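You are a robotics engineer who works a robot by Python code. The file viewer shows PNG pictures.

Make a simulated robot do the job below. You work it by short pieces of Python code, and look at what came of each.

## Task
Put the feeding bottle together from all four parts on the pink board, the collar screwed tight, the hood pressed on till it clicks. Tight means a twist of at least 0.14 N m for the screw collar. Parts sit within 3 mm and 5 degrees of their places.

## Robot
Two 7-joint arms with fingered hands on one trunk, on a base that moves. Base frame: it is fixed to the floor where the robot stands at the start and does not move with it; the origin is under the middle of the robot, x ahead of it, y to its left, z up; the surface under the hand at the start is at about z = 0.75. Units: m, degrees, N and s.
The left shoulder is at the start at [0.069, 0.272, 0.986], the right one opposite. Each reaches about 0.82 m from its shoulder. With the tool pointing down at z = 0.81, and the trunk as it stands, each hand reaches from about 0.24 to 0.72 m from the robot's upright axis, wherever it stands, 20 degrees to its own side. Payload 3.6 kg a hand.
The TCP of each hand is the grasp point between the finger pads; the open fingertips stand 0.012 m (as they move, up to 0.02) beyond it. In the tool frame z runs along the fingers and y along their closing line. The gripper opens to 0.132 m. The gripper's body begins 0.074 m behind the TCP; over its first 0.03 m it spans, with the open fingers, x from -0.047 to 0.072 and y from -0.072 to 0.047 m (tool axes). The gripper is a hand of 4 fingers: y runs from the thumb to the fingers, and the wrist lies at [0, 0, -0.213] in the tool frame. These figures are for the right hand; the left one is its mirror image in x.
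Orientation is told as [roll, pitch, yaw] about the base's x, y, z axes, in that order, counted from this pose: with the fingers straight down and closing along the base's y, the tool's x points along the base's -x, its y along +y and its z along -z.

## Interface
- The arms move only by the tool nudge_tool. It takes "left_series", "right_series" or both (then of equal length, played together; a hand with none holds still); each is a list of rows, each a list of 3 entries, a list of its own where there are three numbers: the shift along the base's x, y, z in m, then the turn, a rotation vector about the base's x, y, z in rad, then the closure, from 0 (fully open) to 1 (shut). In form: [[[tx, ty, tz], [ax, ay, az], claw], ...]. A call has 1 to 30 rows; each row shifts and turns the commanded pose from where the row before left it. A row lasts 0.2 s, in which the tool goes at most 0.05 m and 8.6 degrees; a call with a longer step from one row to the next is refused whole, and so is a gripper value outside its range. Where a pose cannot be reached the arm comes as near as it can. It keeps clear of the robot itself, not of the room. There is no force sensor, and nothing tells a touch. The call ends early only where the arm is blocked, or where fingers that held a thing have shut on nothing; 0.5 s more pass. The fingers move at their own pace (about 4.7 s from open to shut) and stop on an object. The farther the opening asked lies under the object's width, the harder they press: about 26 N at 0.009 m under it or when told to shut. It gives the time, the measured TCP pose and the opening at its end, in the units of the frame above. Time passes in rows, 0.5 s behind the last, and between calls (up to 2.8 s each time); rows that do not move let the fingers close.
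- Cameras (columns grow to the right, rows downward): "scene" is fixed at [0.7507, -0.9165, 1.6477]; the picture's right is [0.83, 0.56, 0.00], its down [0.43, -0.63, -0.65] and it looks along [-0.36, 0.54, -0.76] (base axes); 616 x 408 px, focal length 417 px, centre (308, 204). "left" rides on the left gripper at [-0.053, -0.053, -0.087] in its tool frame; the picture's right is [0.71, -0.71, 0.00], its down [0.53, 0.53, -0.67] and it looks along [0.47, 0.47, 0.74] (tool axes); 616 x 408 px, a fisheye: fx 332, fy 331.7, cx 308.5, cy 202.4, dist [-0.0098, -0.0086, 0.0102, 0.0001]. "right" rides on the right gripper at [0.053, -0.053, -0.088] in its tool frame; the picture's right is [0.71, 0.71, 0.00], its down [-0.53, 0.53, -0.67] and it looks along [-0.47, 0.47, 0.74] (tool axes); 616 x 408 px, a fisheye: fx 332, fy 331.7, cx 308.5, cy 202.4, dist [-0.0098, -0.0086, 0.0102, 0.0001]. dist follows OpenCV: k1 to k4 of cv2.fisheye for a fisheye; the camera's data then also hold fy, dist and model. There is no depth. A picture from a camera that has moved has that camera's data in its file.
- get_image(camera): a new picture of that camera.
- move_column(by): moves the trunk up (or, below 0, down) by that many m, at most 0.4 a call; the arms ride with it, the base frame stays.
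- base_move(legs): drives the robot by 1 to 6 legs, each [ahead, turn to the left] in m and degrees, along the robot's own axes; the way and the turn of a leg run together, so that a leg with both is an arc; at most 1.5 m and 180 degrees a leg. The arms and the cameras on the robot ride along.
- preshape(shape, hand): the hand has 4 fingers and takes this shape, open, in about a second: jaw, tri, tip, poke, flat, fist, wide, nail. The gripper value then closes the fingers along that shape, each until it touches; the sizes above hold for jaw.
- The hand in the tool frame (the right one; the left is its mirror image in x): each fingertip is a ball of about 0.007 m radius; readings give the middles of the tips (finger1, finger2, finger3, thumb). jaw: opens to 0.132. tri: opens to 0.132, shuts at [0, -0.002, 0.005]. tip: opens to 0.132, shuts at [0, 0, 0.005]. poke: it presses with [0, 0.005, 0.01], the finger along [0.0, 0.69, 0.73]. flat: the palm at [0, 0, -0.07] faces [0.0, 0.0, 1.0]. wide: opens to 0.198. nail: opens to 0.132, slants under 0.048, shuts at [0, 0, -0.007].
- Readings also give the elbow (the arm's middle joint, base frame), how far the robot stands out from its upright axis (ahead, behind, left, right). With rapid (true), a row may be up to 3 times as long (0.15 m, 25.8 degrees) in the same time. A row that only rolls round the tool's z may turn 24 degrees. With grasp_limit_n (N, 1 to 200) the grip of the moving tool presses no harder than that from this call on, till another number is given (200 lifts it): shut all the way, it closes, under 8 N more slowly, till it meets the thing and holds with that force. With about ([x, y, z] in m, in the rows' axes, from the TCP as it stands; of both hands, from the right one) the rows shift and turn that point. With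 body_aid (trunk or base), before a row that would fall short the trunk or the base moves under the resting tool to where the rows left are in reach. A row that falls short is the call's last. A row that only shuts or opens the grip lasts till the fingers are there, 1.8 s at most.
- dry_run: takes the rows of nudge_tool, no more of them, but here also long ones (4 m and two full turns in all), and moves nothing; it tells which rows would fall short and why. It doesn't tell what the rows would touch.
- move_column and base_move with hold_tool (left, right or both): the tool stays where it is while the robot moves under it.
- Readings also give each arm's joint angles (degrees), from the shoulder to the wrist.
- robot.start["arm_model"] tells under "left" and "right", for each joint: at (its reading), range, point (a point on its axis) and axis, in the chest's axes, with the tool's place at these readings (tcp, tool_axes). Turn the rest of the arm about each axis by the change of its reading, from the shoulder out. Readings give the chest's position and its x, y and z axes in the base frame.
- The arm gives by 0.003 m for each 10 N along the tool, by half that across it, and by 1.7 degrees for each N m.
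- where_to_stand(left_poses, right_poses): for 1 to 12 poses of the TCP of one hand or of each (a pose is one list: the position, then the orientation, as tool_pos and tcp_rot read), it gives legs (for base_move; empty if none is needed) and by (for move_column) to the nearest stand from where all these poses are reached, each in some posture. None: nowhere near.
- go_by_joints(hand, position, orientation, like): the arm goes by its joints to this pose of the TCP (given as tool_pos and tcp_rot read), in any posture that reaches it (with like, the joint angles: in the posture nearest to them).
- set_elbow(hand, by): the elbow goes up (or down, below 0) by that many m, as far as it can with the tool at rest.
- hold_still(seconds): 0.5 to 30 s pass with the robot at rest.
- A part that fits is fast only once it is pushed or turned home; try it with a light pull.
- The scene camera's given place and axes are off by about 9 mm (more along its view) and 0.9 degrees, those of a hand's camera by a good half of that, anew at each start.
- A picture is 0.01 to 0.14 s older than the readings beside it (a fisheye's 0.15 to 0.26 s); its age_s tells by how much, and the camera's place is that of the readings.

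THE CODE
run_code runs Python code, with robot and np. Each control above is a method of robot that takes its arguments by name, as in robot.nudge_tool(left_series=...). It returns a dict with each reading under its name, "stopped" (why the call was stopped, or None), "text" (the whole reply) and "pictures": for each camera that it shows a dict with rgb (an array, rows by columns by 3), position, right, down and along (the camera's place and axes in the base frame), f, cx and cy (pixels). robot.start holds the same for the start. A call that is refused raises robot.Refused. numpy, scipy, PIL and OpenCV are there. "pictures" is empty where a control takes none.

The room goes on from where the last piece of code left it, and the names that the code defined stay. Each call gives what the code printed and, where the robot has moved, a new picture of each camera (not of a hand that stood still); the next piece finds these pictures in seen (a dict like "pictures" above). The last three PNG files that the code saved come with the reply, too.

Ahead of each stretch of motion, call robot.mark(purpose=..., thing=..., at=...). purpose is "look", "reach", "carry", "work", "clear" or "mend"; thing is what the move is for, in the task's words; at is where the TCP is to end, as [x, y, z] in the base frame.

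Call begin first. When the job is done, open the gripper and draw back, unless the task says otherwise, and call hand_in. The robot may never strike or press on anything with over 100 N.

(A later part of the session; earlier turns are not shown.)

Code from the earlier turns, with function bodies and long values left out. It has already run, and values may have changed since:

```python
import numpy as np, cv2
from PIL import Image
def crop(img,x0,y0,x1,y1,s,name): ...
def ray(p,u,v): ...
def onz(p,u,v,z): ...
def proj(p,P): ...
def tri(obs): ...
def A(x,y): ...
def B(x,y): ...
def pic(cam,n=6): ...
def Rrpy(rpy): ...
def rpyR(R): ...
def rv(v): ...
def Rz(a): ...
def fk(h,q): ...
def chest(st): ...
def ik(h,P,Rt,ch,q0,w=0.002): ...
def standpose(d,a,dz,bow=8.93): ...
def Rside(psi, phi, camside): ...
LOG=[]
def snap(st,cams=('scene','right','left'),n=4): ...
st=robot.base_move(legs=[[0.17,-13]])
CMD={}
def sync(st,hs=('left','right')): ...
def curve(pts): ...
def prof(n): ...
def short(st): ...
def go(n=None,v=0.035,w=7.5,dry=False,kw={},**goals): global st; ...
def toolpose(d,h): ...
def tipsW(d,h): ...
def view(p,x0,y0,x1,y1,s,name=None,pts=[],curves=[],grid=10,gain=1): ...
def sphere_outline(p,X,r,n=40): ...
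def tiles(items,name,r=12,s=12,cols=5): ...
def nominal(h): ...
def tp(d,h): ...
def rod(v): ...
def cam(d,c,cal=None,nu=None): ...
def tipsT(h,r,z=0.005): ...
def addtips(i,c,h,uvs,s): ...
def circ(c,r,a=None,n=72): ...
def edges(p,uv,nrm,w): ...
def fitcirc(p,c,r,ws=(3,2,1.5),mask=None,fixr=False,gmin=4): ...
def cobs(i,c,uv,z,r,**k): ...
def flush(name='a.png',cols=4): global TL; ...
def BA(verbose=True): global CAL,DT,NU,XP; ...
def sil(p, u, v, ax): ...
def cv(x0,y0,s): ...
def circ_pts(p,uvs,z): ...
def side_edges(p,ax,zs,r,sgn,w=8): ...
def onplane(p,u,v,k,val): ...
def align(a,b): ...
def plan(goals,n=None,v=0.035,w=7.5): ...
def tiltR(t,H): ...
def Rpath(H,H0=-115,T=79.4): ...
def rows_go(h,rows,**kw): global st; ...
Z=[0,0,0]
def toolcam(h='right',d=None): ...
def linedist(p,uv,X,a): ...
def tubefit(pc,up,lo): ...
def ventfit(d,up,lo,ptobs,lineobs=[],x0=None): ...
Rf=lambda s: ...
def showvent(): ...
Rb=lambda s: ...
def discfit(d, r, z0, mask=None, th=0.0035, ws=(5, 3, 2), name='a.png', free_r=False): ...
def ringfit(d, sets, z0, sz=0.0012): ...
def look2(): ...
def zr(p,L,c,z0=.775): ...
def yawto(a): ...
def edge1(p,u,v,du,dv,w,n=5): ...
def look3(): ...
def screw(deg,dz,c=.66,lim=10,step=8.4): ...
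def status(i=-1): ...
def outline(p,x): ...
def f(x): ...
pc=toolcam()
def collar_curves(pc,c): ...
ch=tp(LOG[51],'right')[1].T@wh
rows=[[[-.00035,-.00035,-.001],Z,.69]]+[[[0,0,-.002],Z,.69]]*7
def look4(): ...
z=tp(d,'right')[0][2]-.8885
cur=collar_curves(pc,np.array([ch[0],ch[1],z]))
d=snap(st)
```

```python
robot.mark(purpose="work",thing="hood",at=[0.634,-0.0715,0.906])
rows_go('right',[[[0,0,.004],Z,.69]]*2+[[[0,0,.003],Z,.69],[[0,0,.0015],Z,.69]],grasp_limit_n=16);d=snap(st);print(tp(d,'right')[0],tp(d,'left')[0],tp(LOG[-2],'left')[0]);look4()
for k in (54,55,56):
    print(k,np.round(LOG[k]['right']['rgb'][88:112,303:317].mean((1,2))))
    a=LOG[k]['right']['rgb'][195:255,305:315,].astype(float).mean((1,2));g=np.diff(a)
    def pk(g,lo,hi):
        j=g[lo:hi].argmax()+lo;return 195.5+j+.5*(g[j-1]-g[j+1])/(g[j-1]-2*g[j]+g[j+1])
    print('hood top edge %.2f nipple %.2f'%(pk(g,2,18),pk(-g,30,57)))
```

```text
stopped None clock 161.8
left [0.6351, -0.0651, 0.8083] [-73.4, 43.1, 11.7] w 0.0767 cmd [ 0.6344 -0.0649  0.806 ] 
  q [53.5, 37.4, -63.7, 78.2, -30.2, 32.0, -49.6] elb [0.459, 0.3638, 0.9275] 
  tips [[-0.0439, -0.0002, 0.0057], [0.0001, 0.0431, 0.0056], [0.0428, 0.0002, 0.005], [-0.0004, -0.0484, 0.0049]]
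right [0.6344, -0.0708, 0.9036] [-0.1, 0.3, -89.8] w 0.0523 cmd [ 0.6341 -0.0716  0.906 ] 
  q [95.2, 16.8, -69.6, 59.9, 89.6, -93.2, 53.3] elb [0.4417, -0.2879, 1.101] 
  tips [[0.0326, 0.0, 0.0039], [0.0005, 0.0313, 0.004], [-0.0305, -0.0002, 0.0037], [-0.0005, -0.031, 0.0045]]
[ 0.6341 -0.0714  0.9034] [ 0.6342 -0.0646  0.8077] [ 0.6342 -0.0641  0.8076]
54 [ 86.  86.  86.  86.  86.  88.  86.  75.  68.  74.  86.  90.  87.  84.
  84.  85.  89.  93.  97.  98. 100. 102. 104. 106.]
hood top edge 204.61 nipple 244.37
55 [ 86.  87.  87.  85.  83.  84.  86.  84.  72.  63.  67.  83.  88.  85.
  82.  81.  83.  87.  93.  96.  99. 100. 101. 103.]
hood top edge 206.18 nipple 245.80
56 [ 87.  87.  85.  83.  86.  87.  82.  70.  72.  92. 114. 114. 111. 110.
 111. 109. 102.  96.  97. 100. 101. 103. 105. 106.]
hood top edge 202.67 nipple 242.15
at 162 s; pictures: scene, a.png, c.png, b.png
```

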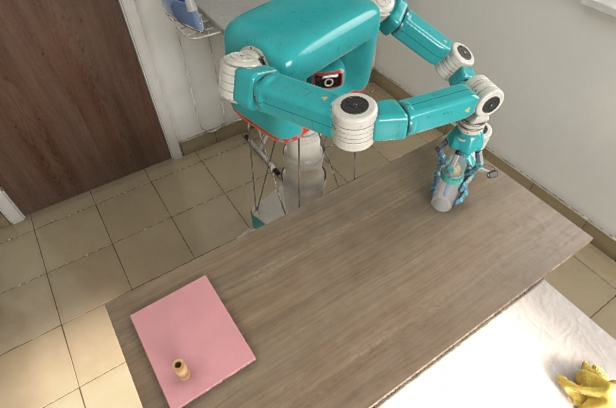

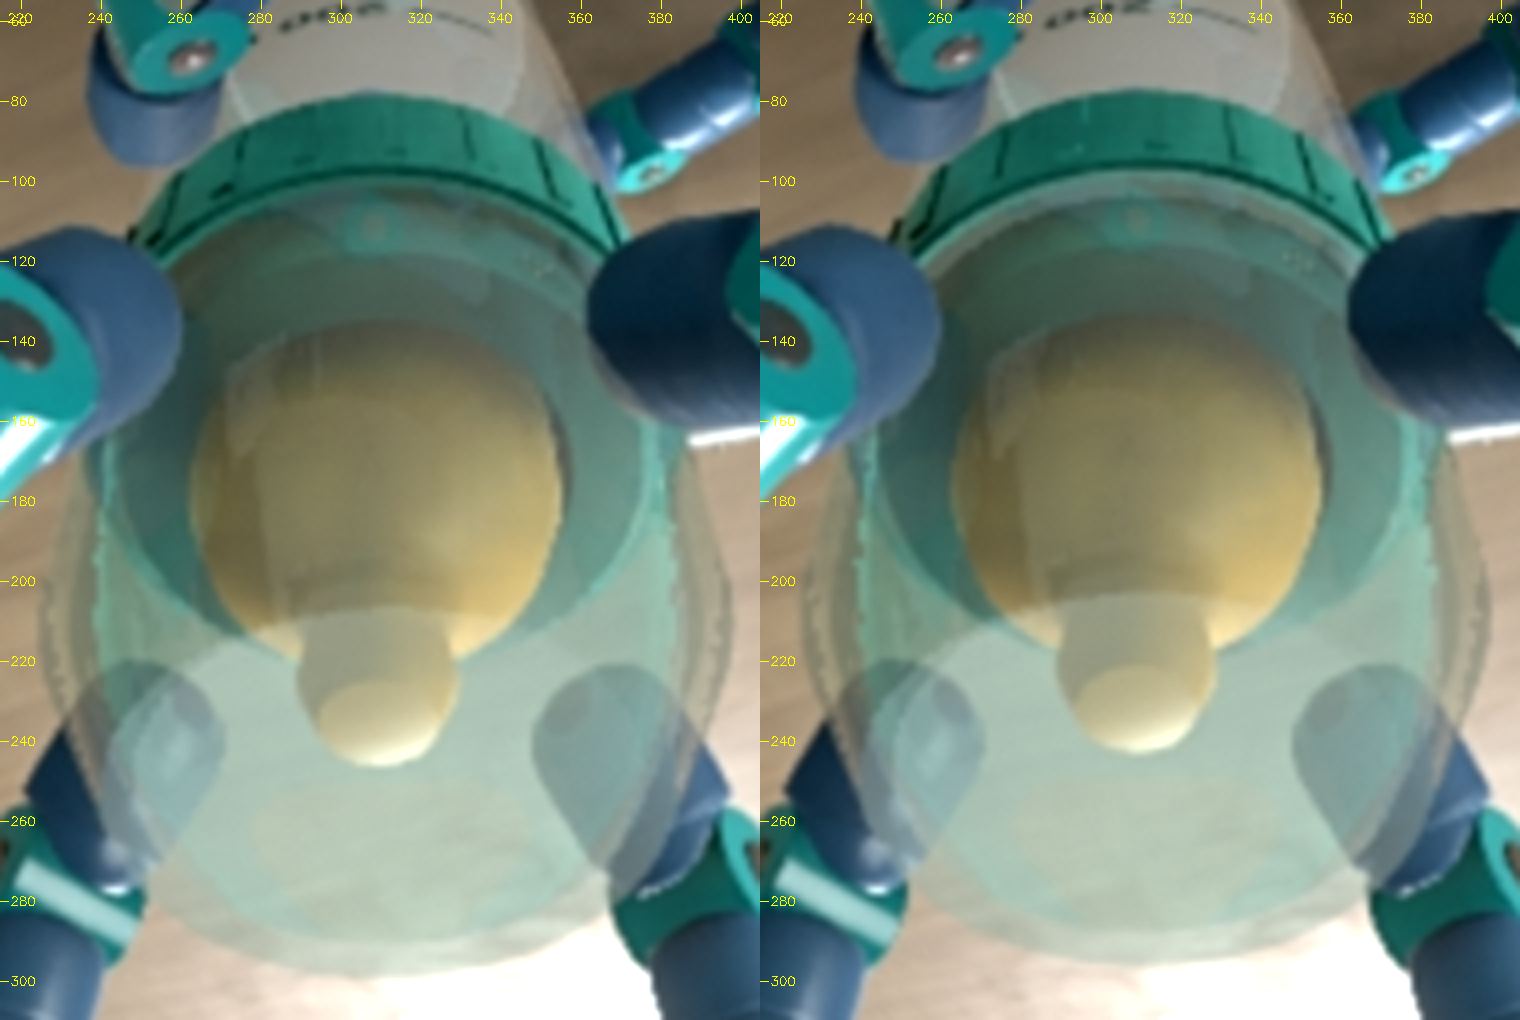

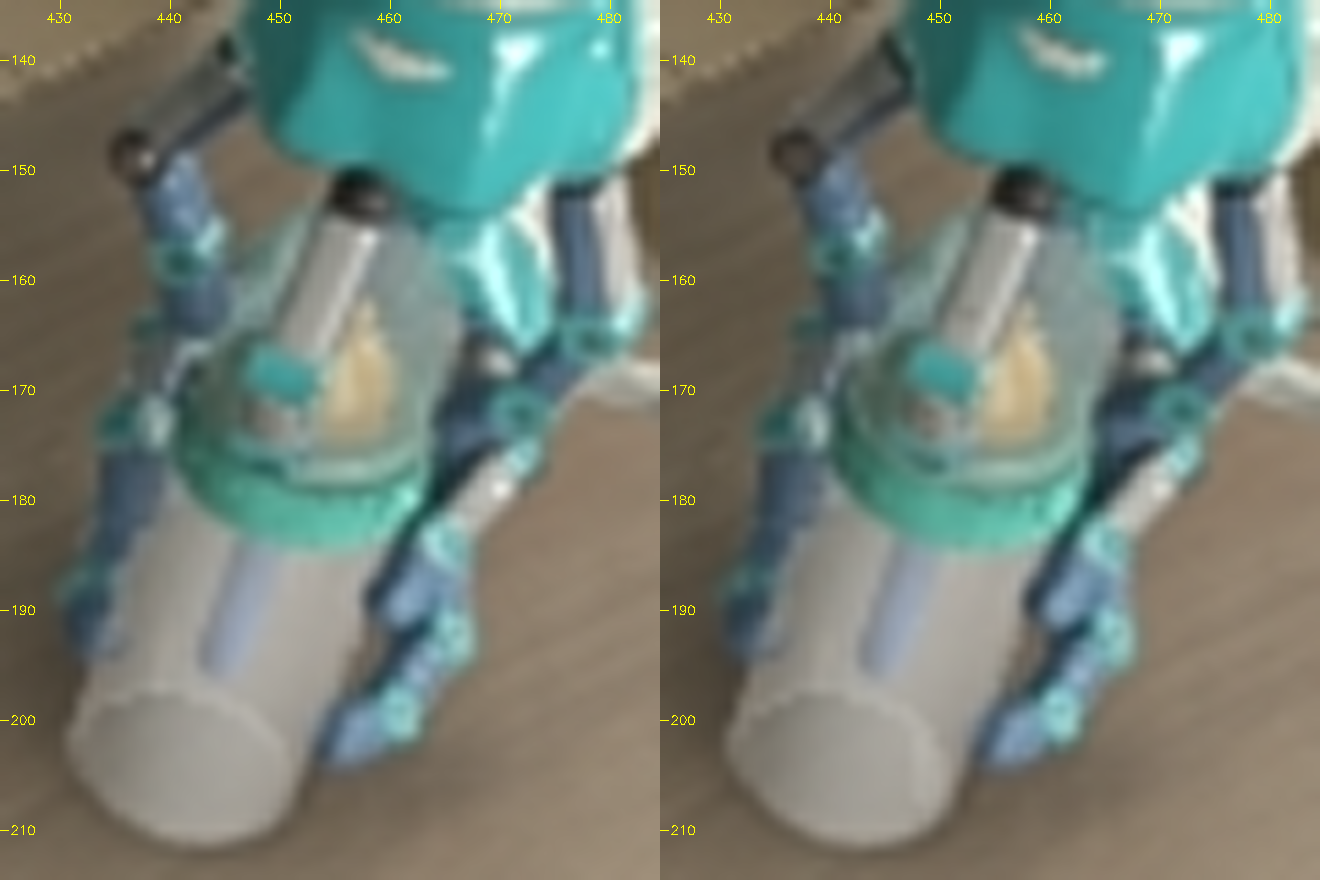

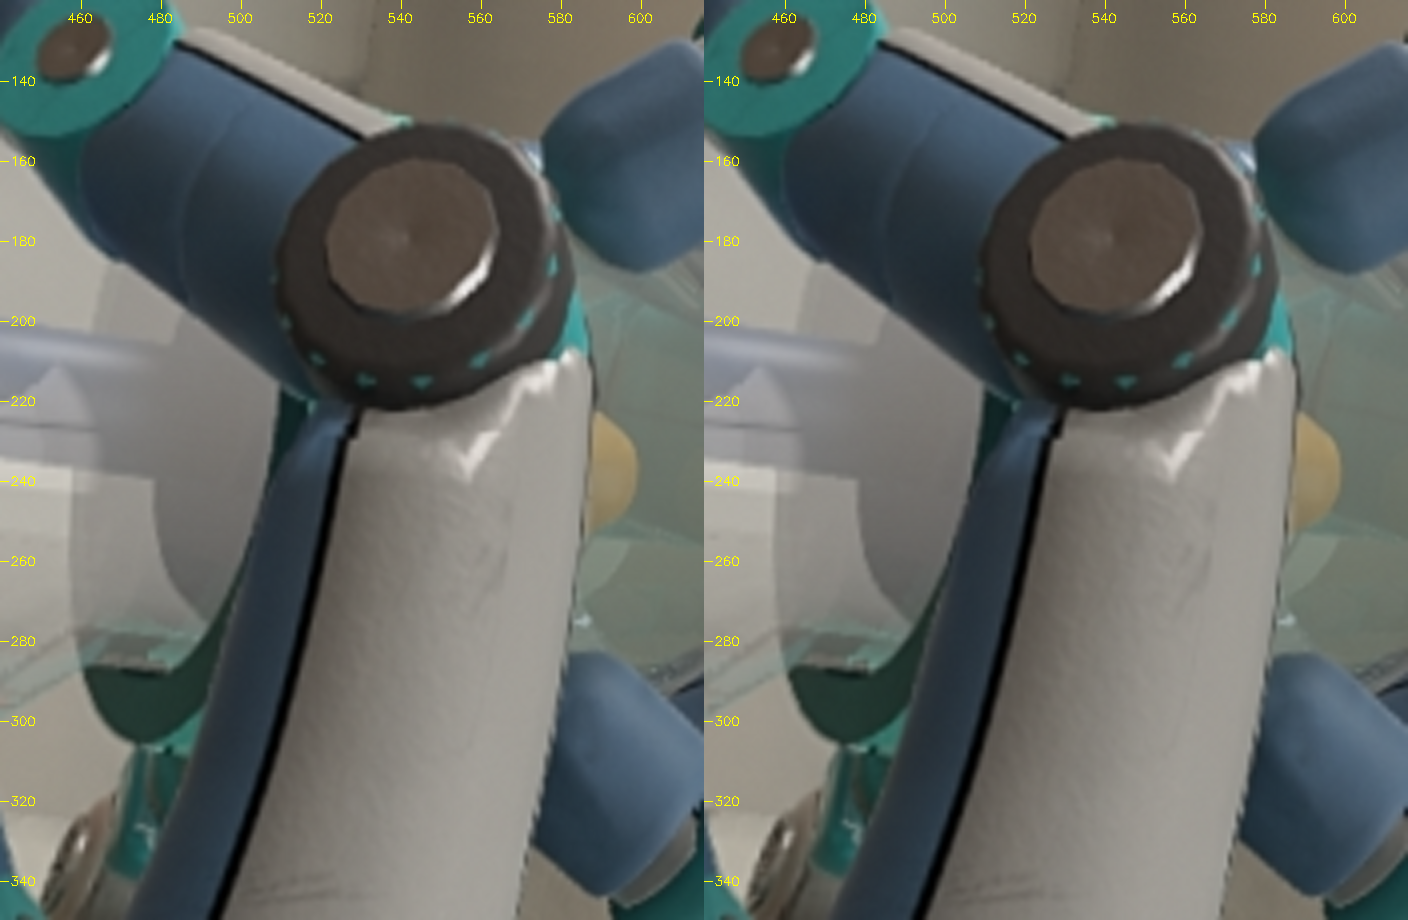

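```python
print(robot.dry_run(right_series=[[[0,0,0.0001],[0,0,0],.69]])['text'])
print(robot.dry_run(left_series=[[[0,0,0.0001],[0,0,0],.5]])['text'])
for k in (51,52,53,54,55,56):
    a=LOG[k]['right']['rgb'][195:255,305:315,].astype(float).mean((1,2));g=np.diff(a);print(k,pk(g,5,18))
P,R=tp(LOG[-1],'left');print(P,R)
for r in (.044,.055,.062): print(r,[np.round(P+R@np.array(t),4) for t in [(-r,0,.005),(0,r,.005),(r,0,.005),(0,-r,.005)]])
```

```text
every row is in reach
right fingertips at the last pose, as now bent (base frame): [[0.635, -0.04, 0.901], [0.666, -0.072, 0.901], [0.635, -0.102, 0.901], [0.604, -0.072, 0.901]]
every row is in reach
left fingertips at the last pose, as now bent (base frame): [[0.665, -0.063, 0.775], [0.604, -0.063, 0.775], [0.604, -0.075, 0.834], [0.667, -0.076, 0.839]]
51 203.16267942583733
52 203.25
53 203.18539325842696
54 204.61111111111111
55 206.18367346938777
56 202.66990291262135
[ 0.6342 -0.0646  0.8077] [[-0.7156 -0.6985  0.0031]
 [-0.1479  0.1471 -0.978 ]
 [ 0.6827 -0.7003 -0.2086]]
0.044 [array([ 0.6657, -0.0629,  0.7766]), array([ 0.6035, -0.063 ,  0.7758]), array([ 0.6028, -0.076 ,  0.8367]), array([ 0.665 , -0.0759,  0.8374])]
0.055 [array([ 0.6736, -0.0613,  0.7691]), array([ 0.5958, -0.0614,  0.7681]), array([ 0.5949, -0.0776,  0.8442]), array([ 0.6727, -0.0775,  0.8451])]
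0.062 [array([ 0.6786, -0.0603,  0.7643]), array([ 0.5909, -0.0603,  0.7632]), array([ 0.5899, -0.0786,  0.8489]), array([ 0.6775, -0.0786,  0.85  ])]
at 162 s; pictures: scene
```

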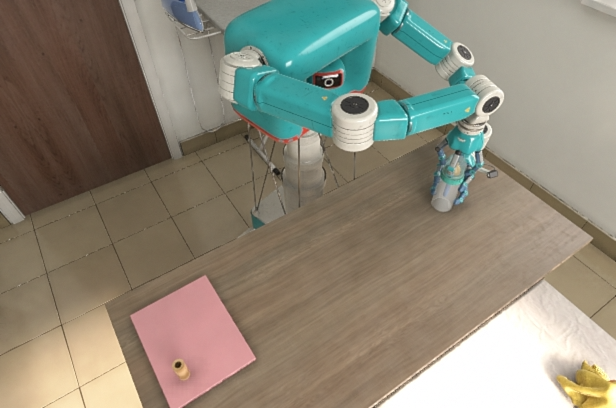

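```python
robot.mark(purpose="clear",thing="hood",at=[0.56,-0.26,0.99])
rows_go('right',[[[0,0,-.002],Z,.69],[Z,Z,.46]],grasp_limit_n=16)
P0=CMD['right']['P']
g=dict(P=[0.56,-0.26,0.99],c=.40,via=[P0+[0,0,.03],P0+[0,0,.075],P0+[-.02,-.05,.085]])
rows,G=plan({'right':g},None,.03,7.5);print(CMD['right']['P']+np.cumsum([r[0] for r in rows['right_series']],0))
go(right=g,v=.03,kw=dict(grasp_limit_n=16));d=snap(st)
view(d['scene'],420,135,490,220,11,'c.png');view(d['left'],180,100,616,330,3,'b.png',grid=20)
```

```text
stopped None clock 163.5
left [0.6353, -0.0649, 0.8082] [-73.5, 43.1, 11.7] w 0.0767 cmd [ 0.6344 -0.0649  0.806 ] 
  q [53.5, 37.3, -63.6, 78.1, -30.1, 32.1, -49.7] elb [0.4599, 0.3654, 0.9258] 
  tips [[-0.0439, -0.0002, 0.0057], [0.0001, 0.0431, 0.0056], [0.0428, 0.0002, 0.005], [-0.0004, -0.0484, 0.0049]]
right [0.6343, -0.0709, 0.9032] [-0.1, 0.3, -89.8] w 0.0716 cmd [ 0.6341 -0.0716  0.904 ] 
  q [95.1, 16.7, -69.6, 59.8, 89.6, -93.2, 53.2] elb [0.439, -0.2878, 1.1016] 
  tips [[0.0415, -0.0004, 0.0049], [-0.0005, 0.042, 0.0056], [-0.0433, -0.0001, 0.0062], [0.0004, -0.0414, 0.005]]
[[ 0.6341 -0.0715  0.9108]
 [ 0.634  -0.0716  0.9243]
 [ 0.6341 -0.0716  0.9446]
 [ 0.6326 -0.0751  0.971 ]
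 [ 0.6241 -0.0964  0.984 ]
 [ 0.6142 -0.1214  0.9866]
 [ 0.6043 -0.1466  0.9879]
 [ 0.5945 -0.1718  0.9887]
 [ 0.5846 -0.197   0.9892]
 [ 0.5748 -0.2222  0.9896]
 [ 0.5674 -0.2411  0.9898]
 [ 0.5625 -0.2537  0.99  ]
 [ 0.56   -0.26    0.99  ]]
stopped None clock 166.6
left [0.6353, -0.0647, 0.8082] [-73.5, 43.1, 11.8] w 0.0767 cmd [ 0.6344 -0.0649  0.806 ] 
  q [53.3, 37.1, -63.6, 77.7, -30.1, 32.3, -49.9] elb [0.4584, 0.3637, 0.9274] 
  tips [[-0.0439, -0.0002, 0.0057], [0.0001, 0.0431, 0.0056], [0.0428, 0.0002, 0.005], [-0.0004, -0.0484, 0.0049]]
right [0.5613, -0.2605, 0.989] [-0.1, 0.3, -89.7] w 0.0786 cmd [ 0.56 -0.26  0.99] 
  q [89.4, 53.1, -59.8, 95.0, 98.2, -102.8, 53.6] elb [0.3753, -0.4703, 1.1342] 
  tips [[0.0464, 0.0, 0.0053], [-0.0001, 0.0456, 0.0061], [-0.0461, 0.0, 0.0046], [-0.0002, -0.0458, 0.006]]
at 167 s; pictures: scene, right, c.png, b.png
```

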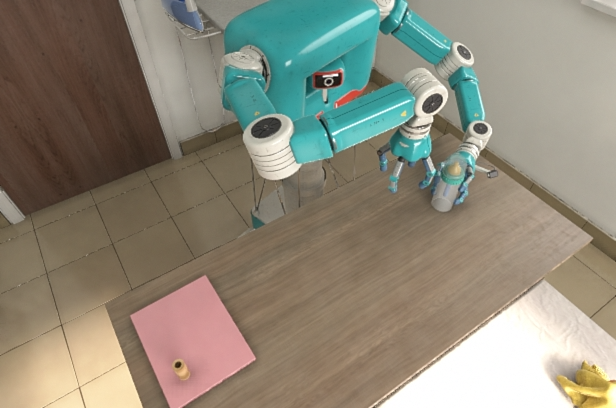

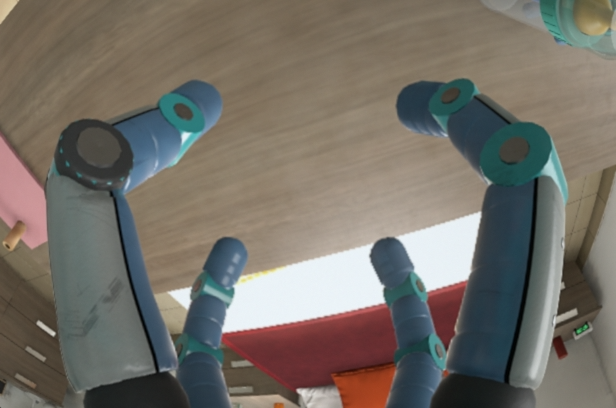

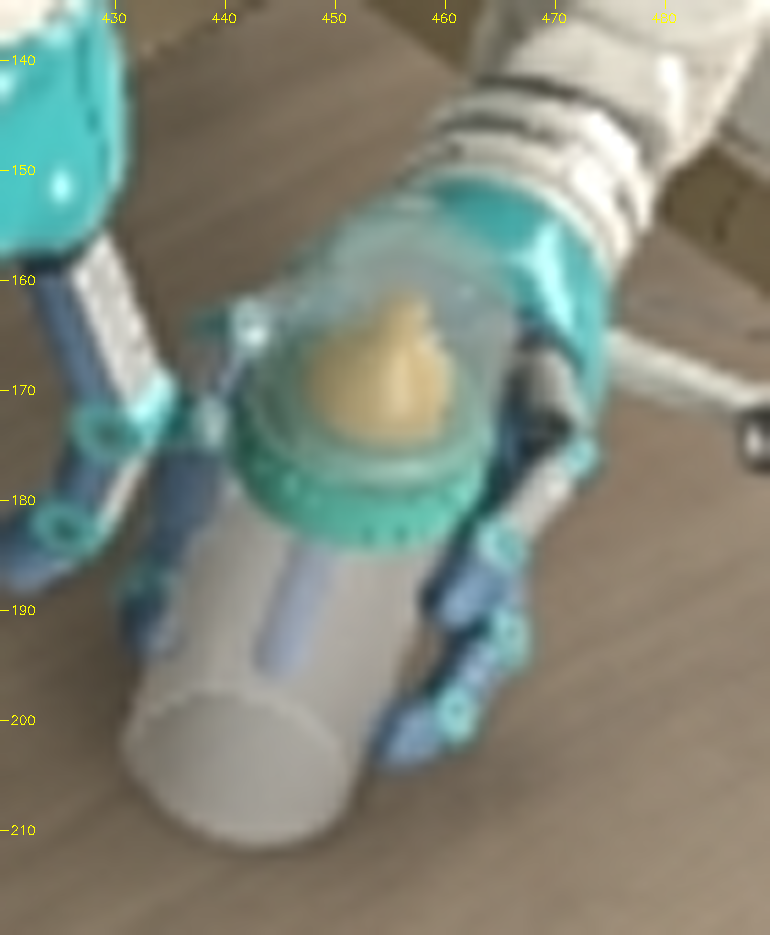

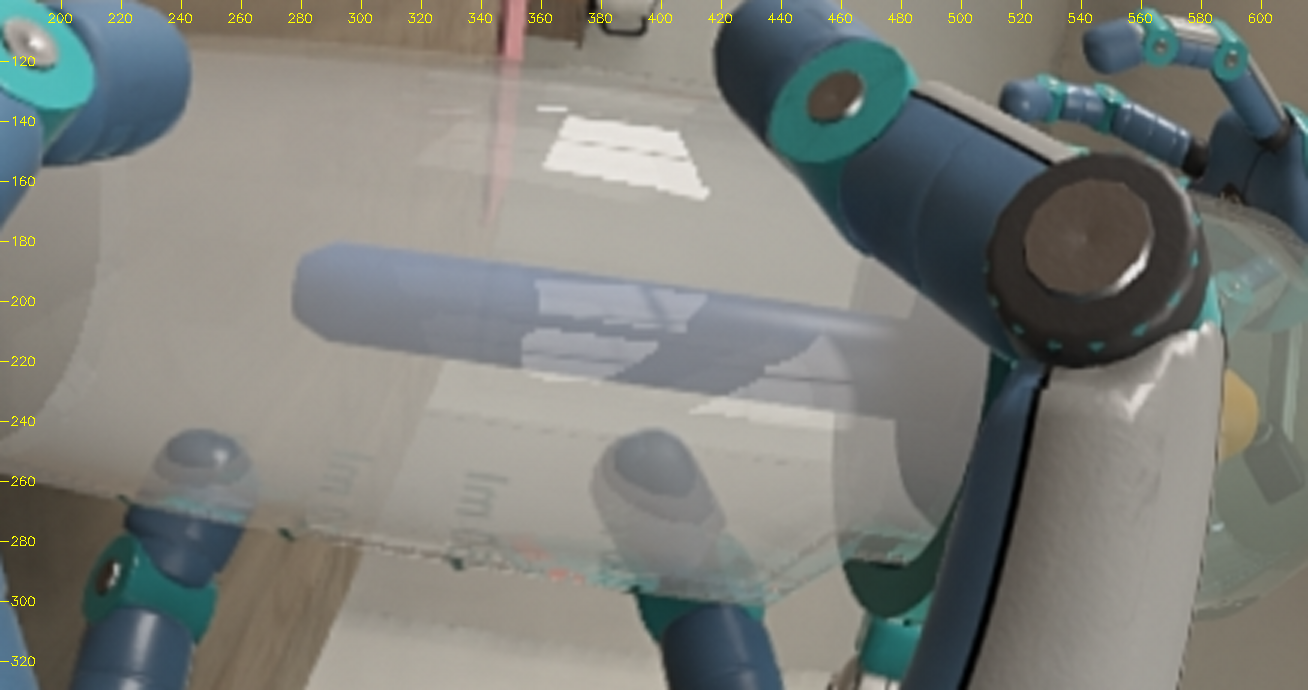

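```python
robot.mark(purpose="clear",thing="feeding bottle",at=[0.637,0.07,0.86])
rows_go('left',[[Z,Z,.31],[[0,0,.002],Z,.27],[[0,0,.002],Z,.23],[[0,0,.001],Z,.19]],grasp_limit_n=18)
g=dict(P=[0.637,0.07,0.86],c=.17,via=[[0.6346,-0.03,0.8115],[0.635,0.02,0.815]])
go(left=g,v=.02,kw=dict(grasp_limit_n=18));d=snap(st)
view(d['scene'],420,135,490,220,11,'c.png');view(d['left'],150,20,480,220,4,'b.png',grid=20)
Image.fromarray(np.hstack([robot.start['pictures']['scene']['rgb'],d['scene']['rgb'].astype(np.uint8)])).save('a.png')
```

```text
stopped None clock 168.7
left [0.6348, -0.0649, 0.8108] [-73.5, 43.1, 11.5] w 0.1036 cmd [ 0.6344 -0.0649  0.811 ] 
  q [53.6, 37.5, -63.7, 78.3, -30.1, 32.0, -49.5] elb [0.4584, 0.3622, 0.9307] 
  tips [[-0.0601, -0.0001, 0.0048], [-0.0001, 0.0598, 0.0055], [0.0599, 0.0002, 0.0053], [-0.0002, -0.06, 0.0059]]
right [0.5609, -0.2604, 0.9886] [0.0, 0.3, -89.8] w 0.0786 cmd [ 0.56 -0.26  0.99] 
  q [89.4, 53.2, -59.8, 95.2, 98.2, -102.8, 53.8] elb [0.3753, -0.4703, 1.1342] 
  tips [[0.0464, 0.0, 0.0053], [-0.0001, 0.0456, 0.0061], [-0.0461, 0.0, 0.0046], [-0.0002, -0.0458, 0.006]]
stopped None clock 171.0
left [0.6371, 0.0707, 0.8609] [-73.5, 43.1, 11.5] w 0.1085 cmd [0.637 0.07  0.86 ] 
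  q [47.3, 57.6, -55.6, 89.3, -25.9, 42.6, -48.7] elb [0.4184, 0.4645, 0.9693] 
  tips [[-0.0607, 0.0003, 0.0058], [-0.0004, 0.0614, 0.0058], [0.0606, -0.0003, 0.0052], [0.0001, -0.0609, 0.0062]]
right [0.5609, -0.2603, 0.9885] [0.0, 0.3, -89.8] w 0.0786 cmd [ 0.56 -0.26  0.99] 
  q [89.4, 53.2, -59.8, 95.2, 98.2, -102.8, 53.8] elb [0.3753, -0.4703, 1.1342] 
  tips [[0.0464, 0.0, 0.0053], [-0.0001, 0.0456, 0.0061], [-0.0461, 0.0, 0.0046], [-0.0002, -0.0458, 0.006]]
at 171 s; pictures: scene, left, c.png, b.png, a.png
```

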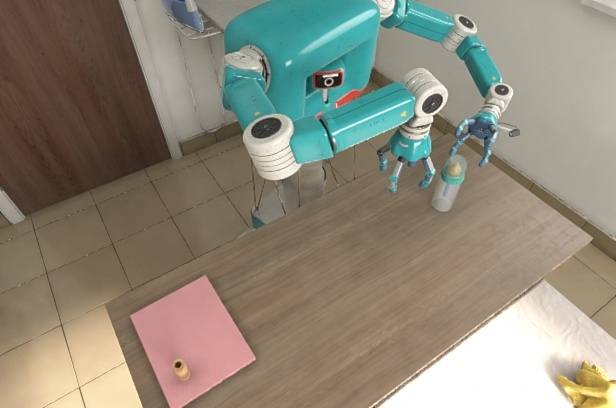

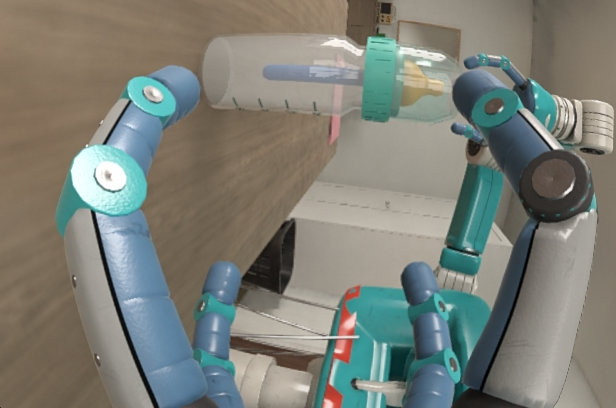

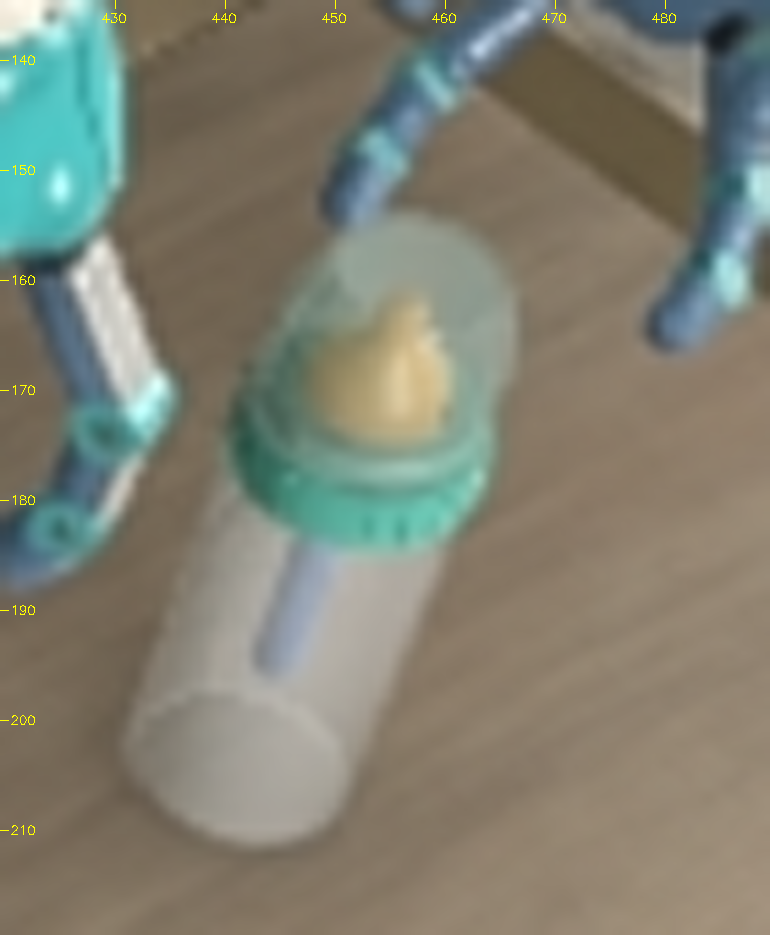

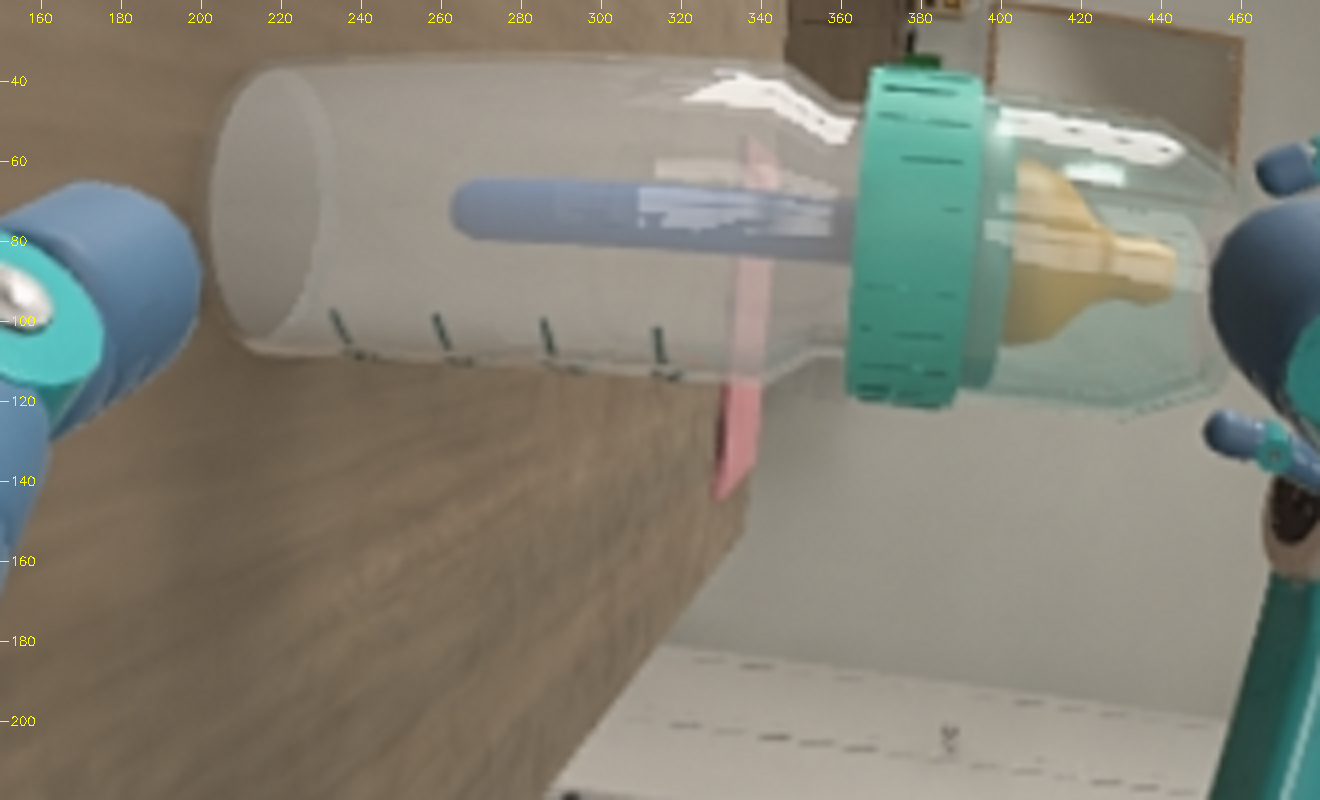

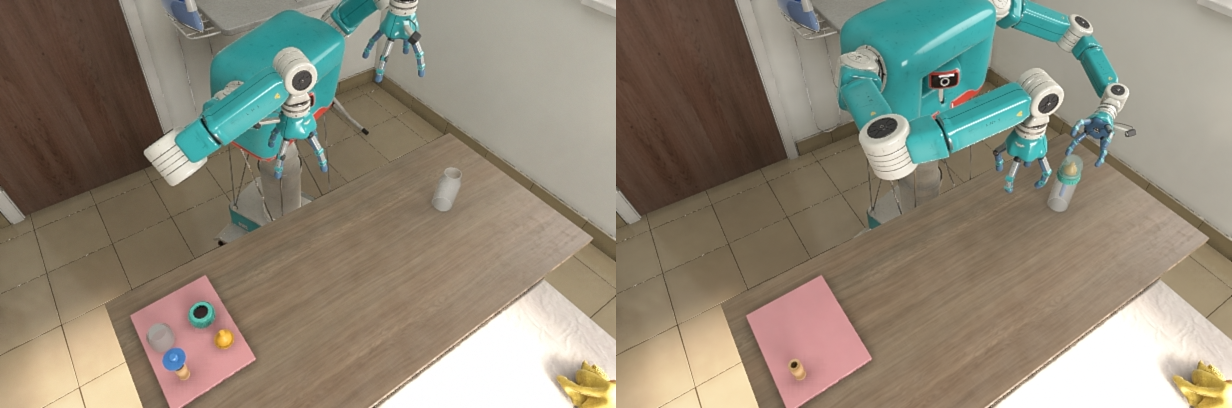

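Request:
hand_in()

```text
Handed in.
```

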